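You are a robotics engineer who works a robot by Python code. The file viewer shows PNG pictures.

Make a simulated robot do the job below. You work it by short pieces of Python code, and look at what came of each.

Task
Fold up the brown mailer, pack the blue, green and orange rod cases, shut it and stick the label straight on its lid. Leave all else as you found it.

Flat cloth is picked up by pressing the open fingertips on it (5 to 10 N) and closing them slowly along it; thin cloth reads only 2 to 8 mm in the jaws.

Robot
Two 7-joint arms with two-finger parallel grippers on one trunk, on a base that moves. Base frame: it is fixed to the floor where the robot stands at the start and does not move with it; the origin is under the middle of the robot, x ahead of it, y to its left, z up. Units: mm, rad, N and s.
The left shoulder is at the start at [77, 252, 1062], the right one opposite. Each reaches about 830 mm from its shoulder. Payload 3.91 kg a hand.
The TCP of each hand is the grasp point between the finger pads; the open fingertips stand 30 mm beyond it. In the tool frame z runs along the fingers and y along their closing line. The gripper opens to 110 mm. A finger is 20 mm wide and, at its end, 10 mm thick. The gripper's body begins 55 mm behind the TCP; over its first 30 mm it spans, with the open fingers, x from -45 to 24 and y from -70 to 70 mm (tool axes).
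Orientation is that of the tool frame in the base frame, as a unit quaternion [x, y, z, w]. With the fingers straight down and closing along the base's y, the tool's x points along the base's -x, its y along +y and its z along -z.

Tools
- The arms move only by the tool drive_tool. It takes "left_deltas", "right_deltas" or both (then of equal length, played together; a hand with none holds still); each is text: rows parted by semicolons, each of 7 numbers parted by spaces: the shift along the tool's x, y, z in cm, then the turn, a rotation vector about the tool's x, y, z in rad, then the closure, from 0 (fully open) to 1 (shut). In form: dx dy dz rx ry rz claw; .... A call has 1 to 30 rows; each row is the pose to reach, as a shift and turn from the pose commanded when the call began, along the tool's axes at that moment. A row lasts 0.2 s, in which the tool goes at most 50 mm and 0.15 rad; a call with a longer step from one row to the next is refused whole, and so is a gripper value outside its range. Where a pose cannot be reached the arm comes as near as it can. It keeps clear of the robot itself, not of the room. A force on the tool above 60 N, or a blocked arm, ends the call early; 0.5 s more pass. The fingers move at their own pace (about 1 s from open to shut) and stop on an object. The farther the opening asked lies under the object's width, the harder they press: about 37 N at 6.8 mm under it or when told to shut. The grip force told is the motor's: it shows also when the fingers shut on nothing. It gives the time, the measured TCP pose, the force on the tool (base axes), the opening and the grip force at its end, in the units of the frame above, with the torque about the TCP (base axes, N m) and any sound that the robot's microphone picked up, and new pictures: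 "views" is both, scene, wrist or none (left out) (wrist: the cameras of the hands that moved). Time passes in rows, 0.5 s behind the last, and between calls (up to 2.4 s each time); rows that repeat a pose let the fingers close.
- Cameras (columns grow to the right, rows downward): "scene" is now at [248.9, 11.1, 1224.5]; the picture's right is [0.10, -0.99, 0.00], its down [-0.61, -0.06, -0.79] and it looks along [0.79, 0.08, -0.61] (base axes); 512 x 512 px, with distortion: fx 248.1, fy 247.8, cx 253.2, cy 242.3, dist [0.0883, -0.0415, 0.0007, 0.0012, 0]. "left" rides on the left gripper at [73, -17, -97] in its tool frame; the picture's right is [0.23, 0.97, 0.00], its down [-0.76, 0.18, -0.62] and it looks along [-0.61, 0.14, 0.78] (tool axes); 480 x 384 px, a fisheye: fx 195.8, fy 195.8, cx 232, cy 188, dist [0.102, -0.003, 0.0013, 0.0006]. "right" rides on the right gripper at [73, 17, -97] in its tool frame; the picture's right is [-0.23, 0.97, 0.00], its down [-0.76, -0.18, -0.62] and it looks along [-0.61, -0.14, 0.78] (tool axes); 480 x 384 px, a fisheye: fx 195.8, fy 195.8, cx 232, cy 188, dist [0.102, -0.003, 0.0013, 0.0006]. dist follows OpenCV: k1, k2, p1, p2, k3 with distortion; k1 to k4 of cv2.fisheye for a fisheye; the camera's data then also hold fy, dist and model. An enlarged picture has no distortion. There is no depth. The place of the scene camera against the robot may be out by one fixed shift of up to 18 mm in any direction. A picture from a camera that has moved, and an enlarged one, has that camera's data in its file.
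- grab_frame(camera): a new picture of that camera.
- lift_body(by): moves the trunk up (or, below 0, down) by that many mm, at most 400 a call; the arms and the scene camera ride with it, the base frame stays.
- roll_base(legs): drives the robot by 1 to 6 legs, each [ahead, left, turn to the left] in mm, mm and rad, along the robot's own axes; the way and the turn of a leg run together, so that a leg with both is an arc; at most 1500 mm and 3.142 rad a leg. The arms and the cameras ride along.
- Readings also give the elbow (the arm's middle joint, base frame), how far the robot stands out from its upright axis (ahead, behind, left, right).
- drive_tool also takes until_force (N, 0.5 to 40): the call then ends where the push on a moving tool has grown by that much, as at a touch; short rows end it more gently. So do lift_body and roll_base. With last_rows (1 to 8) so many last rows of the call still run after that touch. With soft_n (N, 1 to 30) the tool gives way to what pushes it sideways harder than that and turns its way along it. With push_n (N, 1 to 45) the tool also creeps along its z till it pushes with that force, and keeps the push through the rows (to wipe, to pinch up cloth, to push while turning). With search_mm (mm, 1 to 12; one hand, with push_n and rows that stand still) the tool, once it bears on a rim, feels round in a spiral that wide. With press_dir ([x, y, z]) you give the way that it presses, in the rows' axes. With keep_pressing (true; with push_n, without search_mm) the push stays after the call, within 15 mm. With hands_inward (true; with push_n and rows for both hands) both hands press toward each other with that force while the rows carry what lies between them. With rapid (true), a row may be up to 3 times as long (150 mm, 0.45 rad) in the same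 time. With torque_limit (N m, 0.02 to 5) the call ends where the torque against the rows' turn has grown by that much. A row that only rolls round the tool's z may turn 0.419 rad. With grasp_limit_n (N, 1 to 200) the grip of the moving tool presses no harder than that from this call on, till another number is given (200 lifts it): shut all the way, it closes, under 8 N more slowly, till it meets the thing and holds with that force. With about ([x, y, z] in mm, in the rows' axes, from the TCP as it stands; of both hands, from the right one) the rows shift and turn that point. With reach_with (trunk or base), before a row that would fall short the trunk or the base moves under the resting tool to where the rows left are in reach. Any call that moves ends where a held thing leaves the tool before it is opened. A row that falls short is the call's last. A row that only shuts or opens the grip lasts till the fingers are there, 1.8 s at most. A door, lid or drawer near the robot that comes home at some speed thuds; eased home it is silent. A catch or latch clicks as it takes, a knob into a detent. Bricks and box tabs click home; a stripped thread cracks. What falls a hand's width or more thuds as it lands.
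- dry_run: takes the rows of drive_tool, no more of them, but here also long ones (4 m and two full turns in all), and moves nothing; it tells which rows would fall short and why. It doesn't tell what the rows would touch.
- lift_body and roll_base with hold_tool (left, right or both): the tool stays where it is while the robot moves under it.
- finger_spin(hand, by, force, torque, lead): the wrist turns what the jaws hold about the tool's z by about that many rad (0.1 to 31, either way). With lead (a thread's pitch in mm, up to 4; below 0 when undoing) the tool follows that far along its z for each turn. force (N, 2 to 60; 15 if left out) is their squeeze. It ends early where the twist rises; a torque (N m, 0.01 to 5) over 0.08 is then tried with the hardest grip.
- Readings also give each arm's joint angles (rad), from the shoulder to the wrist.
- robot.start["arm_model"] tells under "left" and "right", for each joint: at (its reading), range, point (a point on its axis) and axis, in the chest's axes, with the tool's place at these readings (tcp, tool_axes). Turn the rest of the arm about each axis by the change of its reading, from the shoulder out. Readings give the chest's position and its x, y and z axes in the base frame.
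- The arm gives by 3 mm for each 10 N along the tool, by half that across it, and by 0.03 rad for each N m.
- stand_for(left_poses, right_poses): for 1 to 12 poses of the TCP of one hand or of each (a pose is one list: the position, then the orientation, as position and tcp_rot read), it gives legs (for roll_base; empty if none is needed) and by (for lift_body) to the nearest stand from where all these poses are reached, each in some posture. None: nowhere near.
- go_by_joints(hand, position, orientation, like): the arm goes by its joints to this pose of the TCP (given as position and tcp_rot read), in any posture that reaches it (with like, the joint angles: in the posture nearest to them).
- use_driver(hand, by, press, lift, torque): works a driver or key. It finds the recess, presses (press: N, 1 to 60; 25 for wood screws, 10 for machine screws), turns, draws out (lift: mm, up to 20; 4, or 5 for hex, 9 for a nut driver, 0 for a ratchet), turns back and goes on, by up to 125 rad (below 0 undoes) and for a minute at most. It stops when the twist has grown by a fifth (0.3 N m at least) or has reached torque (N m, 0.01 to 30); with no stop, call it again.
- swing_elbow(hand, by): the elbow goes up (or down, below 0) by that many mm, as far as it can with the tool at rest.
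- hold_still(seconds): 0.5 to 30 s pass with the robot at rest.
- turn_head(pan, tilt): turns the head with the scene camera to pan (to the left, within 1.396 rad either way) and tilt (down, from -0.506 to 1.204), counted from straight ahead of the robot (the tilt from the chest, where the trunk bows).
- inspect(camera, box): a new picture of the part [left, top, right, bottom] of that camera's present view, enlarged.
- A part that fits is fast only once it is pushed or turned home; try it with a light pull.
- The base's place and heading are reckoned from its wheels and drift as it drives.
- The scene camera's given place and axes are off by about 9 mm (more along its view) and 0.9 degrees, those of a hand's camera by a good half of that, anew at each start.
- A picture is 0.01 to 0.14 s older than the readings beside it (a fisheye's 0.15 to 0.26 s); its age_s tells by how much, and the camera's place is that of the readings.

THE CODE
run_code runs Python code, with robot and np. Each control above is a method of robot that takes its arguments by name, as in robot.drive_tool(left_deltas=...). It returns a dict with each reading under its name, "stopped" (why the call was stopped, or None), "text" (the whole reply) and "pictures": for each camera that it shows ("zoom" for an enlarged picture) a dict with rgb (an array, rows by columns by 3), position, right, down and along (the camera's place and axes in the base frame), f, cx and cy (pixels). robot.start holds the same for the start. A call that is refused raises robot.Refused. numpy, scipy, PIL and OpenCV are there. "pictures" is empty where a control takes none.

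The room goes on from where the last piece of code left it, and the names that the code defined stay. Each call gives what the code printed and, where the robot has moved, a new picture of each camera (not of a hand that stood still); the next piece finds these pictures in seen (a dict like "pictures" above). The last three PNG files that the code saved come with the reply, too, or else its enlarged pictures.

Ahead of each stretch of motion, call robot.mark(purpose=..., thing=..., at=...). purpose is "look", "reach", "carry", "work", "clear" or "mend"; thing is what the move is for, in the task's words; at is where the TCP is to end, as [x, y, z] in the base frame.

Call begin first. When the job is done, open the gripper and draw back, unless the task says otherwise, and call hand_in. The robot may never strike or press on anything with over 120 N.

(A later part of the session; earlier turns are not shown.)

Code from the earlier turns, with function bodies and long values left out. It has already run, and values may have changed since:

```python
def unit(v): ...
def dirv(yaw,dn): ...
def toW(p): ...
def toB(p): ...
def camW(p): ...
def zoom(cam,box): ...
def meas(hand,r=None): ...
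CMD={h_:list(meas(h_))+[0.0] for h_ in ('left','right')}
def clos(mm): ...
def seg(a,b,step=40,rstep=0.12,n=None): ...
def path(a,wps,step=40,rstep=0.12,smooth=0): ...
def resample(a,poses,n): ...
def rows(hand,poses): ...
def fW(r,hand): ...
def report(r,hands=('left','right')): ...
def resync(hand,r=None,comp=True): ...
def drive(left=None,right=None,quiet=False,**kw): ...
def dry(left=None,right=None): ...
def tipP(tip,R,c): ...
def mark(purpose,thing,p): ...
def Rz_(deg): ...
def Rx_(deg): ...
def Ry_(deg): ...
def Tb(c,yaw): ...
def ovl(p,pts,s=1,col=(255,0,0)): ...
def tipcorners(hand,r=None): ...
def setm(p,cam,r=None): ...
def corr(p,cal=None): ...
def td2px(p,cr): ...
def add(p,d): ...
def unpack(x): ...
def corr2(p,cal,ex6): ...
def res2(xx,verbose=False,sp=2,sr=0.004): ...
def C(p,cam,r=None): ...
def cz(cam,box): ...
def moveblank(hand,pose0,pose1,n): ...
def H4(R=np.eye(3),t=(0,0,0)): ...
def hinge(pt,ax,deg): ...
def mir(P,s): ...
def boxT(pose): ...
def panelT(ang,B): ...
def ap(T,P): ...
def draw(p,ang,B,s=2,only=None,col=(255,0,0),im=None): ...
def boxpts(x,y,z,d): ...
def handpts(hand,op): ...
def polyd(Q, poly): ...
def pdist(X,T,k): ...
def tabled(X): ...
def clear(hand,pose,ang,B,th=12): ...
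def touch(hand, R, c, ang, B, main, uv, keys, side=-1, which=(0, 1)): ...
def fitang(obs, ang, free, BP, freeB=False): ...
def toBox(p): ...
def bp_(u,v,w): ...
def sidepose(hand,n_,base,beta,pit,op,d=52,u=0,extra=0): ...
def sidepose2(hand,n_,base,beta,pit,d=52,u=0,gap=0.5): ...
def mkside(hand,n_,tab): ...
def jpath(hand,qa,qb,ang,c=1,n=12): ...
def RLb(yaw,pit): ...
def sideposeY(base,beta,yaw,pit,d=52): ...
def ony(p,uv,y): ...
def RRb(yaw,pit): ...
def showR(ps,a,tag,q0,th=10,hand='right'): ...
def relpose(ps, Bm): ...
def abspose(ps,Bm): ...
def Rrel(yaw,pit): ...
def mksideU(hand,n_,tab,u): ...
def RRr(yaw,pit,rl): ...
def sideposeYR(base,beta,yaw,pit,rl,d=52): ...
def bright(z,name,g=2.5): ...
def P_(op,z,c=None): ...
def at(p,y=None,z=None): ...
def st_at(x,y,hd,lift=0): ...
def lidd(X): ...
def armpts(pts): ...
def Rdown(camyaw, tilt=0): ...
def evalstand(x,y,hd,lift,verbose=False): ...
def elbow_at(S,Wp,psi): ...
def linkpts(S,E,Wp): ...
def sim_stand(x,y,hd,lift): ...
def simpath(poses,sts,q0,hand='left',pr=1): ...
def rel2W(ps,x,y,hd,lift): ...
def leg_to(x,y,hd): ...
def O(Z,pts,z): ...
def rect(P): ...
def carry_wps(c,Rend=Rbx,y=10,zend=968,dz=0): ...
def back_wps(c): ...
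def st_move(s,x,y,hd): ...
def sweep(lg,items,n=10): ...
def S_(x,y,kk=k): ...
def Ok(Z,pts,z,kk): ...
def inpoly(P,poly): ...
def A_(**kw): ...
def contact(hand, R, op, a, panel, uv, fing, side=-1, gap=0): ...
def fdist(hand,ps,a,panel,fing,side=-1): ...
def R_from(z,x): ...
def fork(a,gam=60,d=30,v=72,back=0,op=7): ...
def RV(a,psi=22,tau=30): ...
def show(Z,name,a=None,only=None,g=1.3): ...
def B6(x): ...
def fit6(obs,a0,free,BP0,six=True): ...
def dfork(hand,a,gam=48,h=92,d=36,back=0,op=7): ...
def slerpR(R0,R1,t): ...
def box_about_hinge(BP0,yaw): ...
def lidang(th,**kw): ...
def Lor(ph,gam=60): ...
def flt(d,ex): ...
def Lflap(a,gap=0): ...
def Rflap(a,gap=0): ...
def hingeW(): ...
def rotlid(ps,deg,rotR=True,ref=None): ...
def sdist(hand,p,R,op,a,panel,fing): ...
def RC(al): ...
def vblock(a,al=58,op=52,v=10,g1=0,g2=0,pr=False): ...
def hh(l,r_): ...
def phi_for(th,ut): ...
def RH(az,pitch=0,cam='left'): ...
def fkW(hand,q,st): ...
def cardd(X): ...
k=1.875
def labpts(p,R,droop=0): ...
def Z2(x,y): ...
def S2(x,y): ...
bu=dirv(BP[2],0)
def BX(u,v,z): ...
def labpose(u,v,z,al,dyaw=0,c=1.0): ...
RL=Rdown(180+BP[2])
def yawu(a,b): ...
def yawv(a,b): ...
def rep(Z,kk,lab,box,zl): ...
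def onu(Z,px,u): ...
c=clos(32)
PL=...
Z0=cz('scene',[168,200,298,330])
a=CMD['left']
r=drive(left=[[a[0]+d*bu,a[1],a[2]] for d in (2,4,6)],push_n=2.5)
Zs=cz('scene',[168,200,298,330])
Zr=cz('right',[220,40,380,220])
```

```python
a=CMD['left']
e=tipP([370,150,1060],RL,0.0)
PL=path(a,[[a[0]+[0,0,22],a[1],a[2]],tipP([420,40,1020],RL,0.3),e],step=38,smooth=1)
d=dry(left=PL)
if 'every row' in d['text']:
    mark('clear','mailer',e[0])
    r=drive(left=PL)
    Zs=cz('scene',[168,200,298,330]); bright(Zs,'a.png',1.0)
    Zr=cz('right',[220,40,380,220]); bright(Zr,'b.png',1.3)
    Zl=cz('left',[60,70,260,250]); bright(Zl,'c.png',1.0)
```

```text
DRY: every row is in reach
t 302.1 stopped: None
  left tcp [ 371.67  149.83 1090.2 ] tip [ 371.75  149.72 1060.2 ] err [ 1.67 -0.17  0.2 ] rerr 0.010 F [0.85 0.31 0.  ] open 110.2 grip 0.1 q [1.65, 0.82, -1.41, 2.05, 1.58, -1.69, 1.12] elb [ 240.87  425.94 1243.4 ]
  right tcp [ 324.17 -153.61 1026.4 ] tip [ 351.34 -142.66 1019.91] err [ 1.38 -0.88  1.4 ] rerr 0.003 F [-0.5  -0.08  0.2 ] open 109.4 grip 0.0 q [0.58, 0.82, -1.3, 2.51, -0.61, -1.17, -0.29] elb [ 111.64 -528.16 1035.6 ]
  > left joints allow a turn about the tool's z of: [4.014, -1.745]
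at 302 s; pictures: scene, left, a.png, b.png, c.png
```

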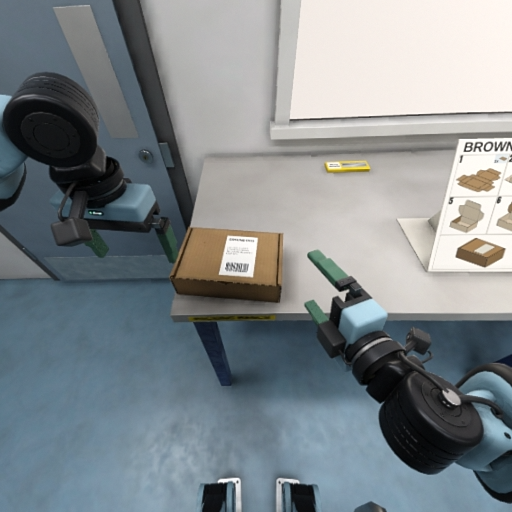

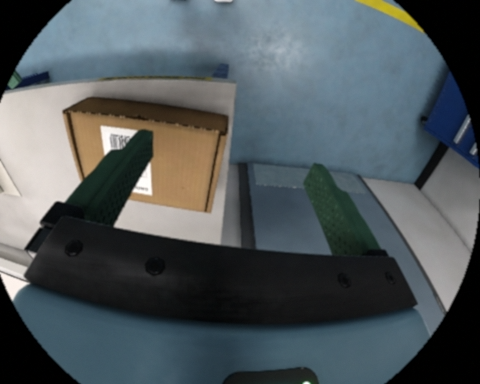

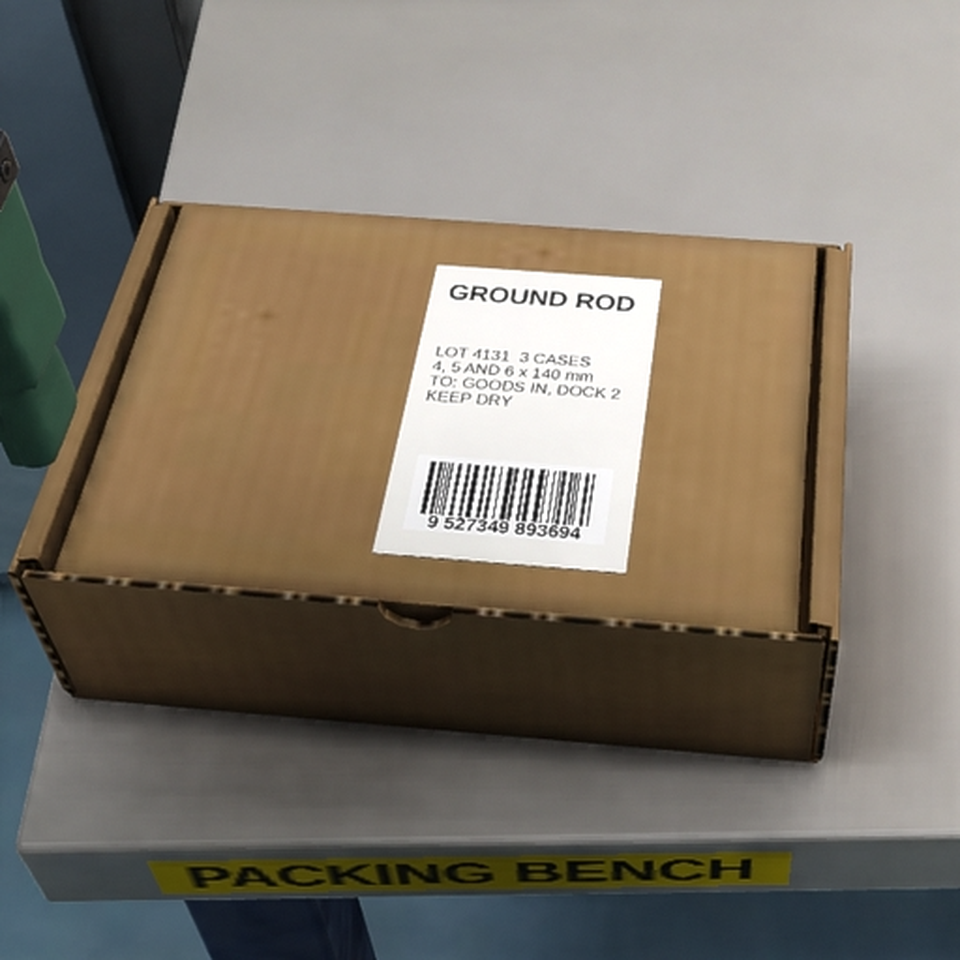

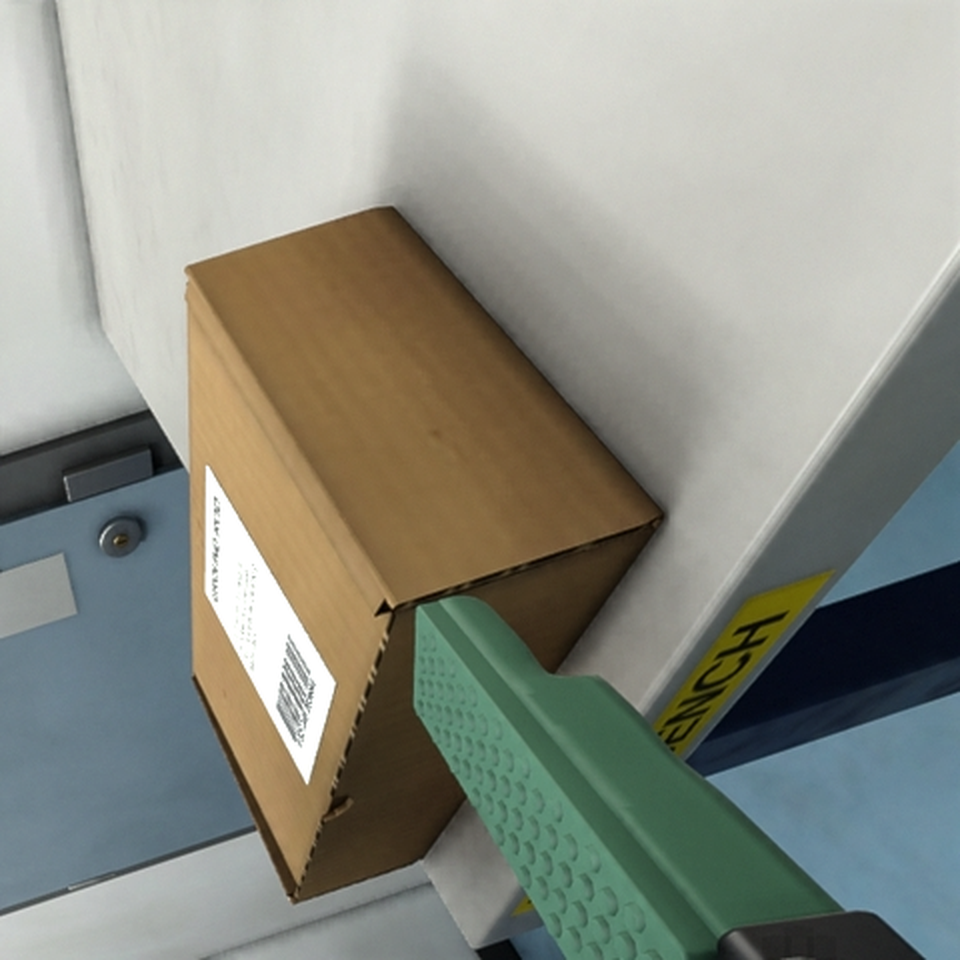

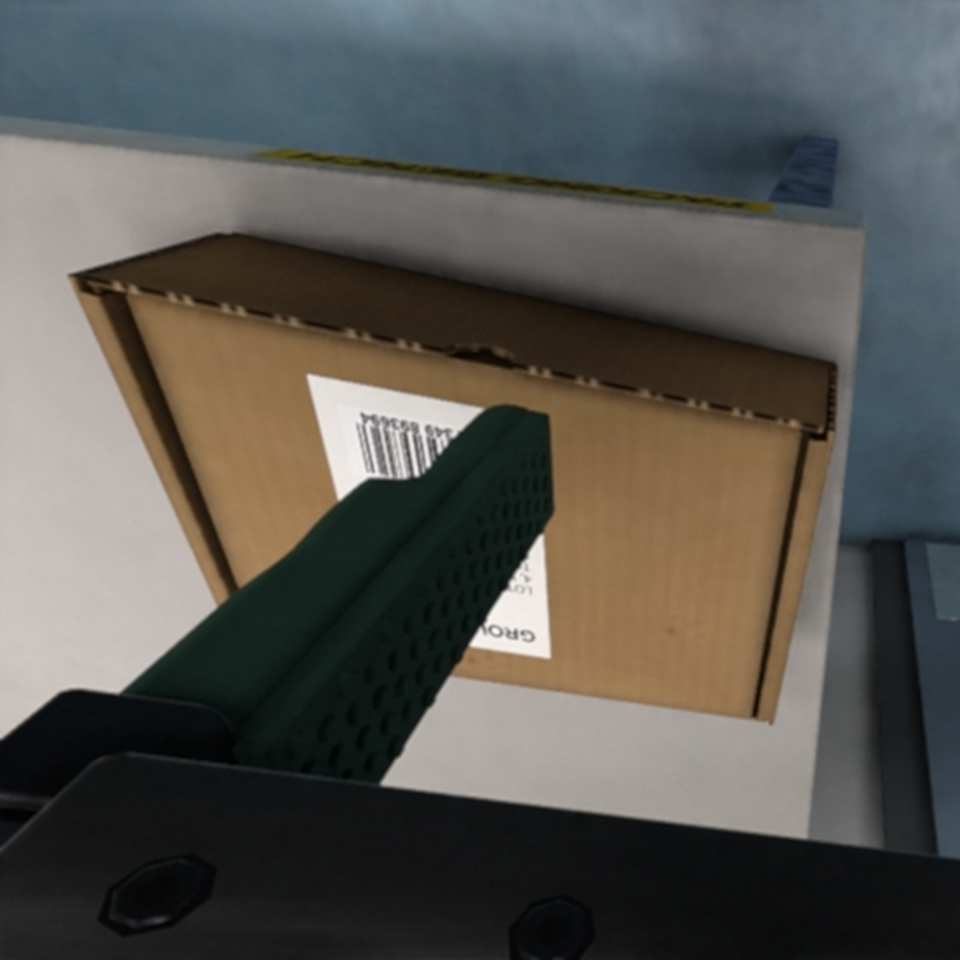

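```python
rep(Zs,k,[(626,573),(662,280),(437,265),(372,552)],[(836,641),(851,245),(154,199),(6,574)],[933,934.3,934.3,933])
Zc=cz('scene',[420,130,511,280]); bright(Zc,'b.png',1.0)
```

```text
label [[413.4, -39.1, 933.0], [529.7, -49.4, 934.3], [536.6, 27.3, 934.3], [420.5, 37.4, 933.0]]
box [[388.1, -99.5, 937.0], [543.4, -113.8, 937.0], [565.6, 129.3, 937.0], [409.6, 144.5, 937.0]]
label yaw [-5.09 -4.94 -5.32 -5.11] -5.12 box yaw [-5.26 -5.56 -5.04 -5.22] -5.27
label uv [[-57.9, -59.9], [58.9, -59.3], [58.5, 17.8], [-58.0, 16.9]] c [476.67  15.1  937.  ]
at 302 s; pictures: b.png
```

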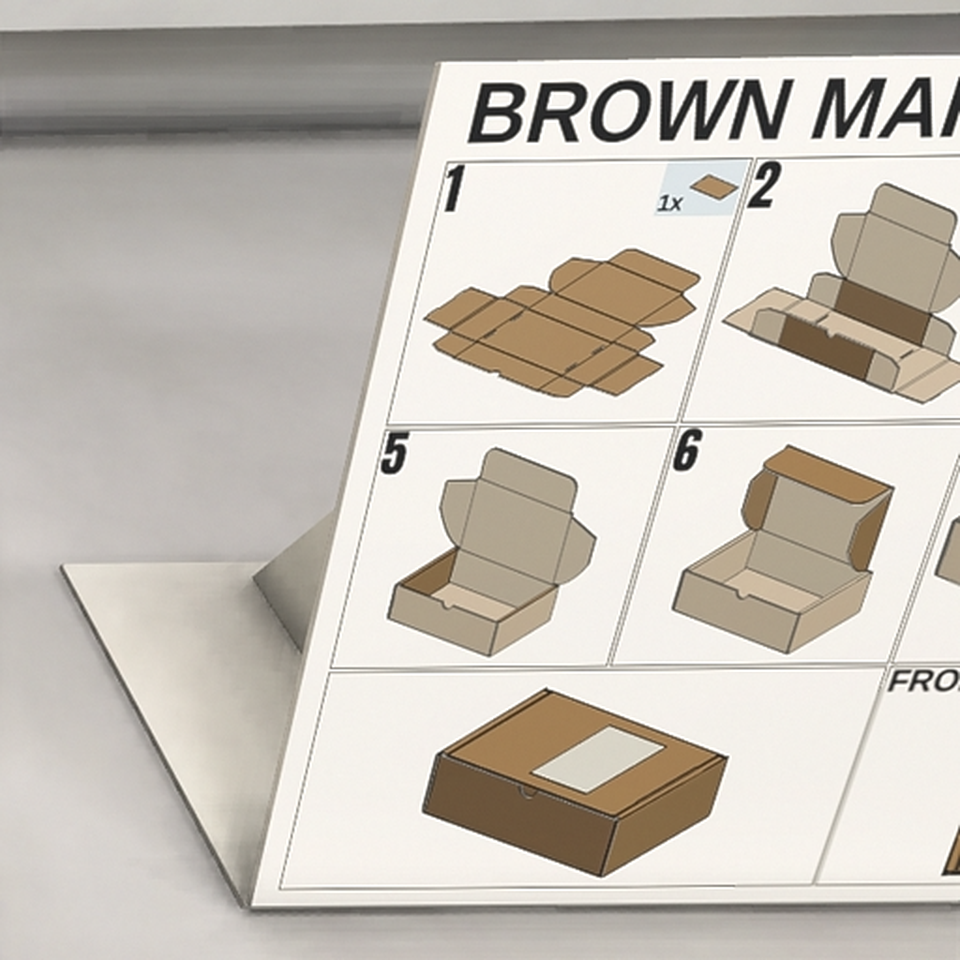

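Request:
hand_in()

```text
Handed in.
```

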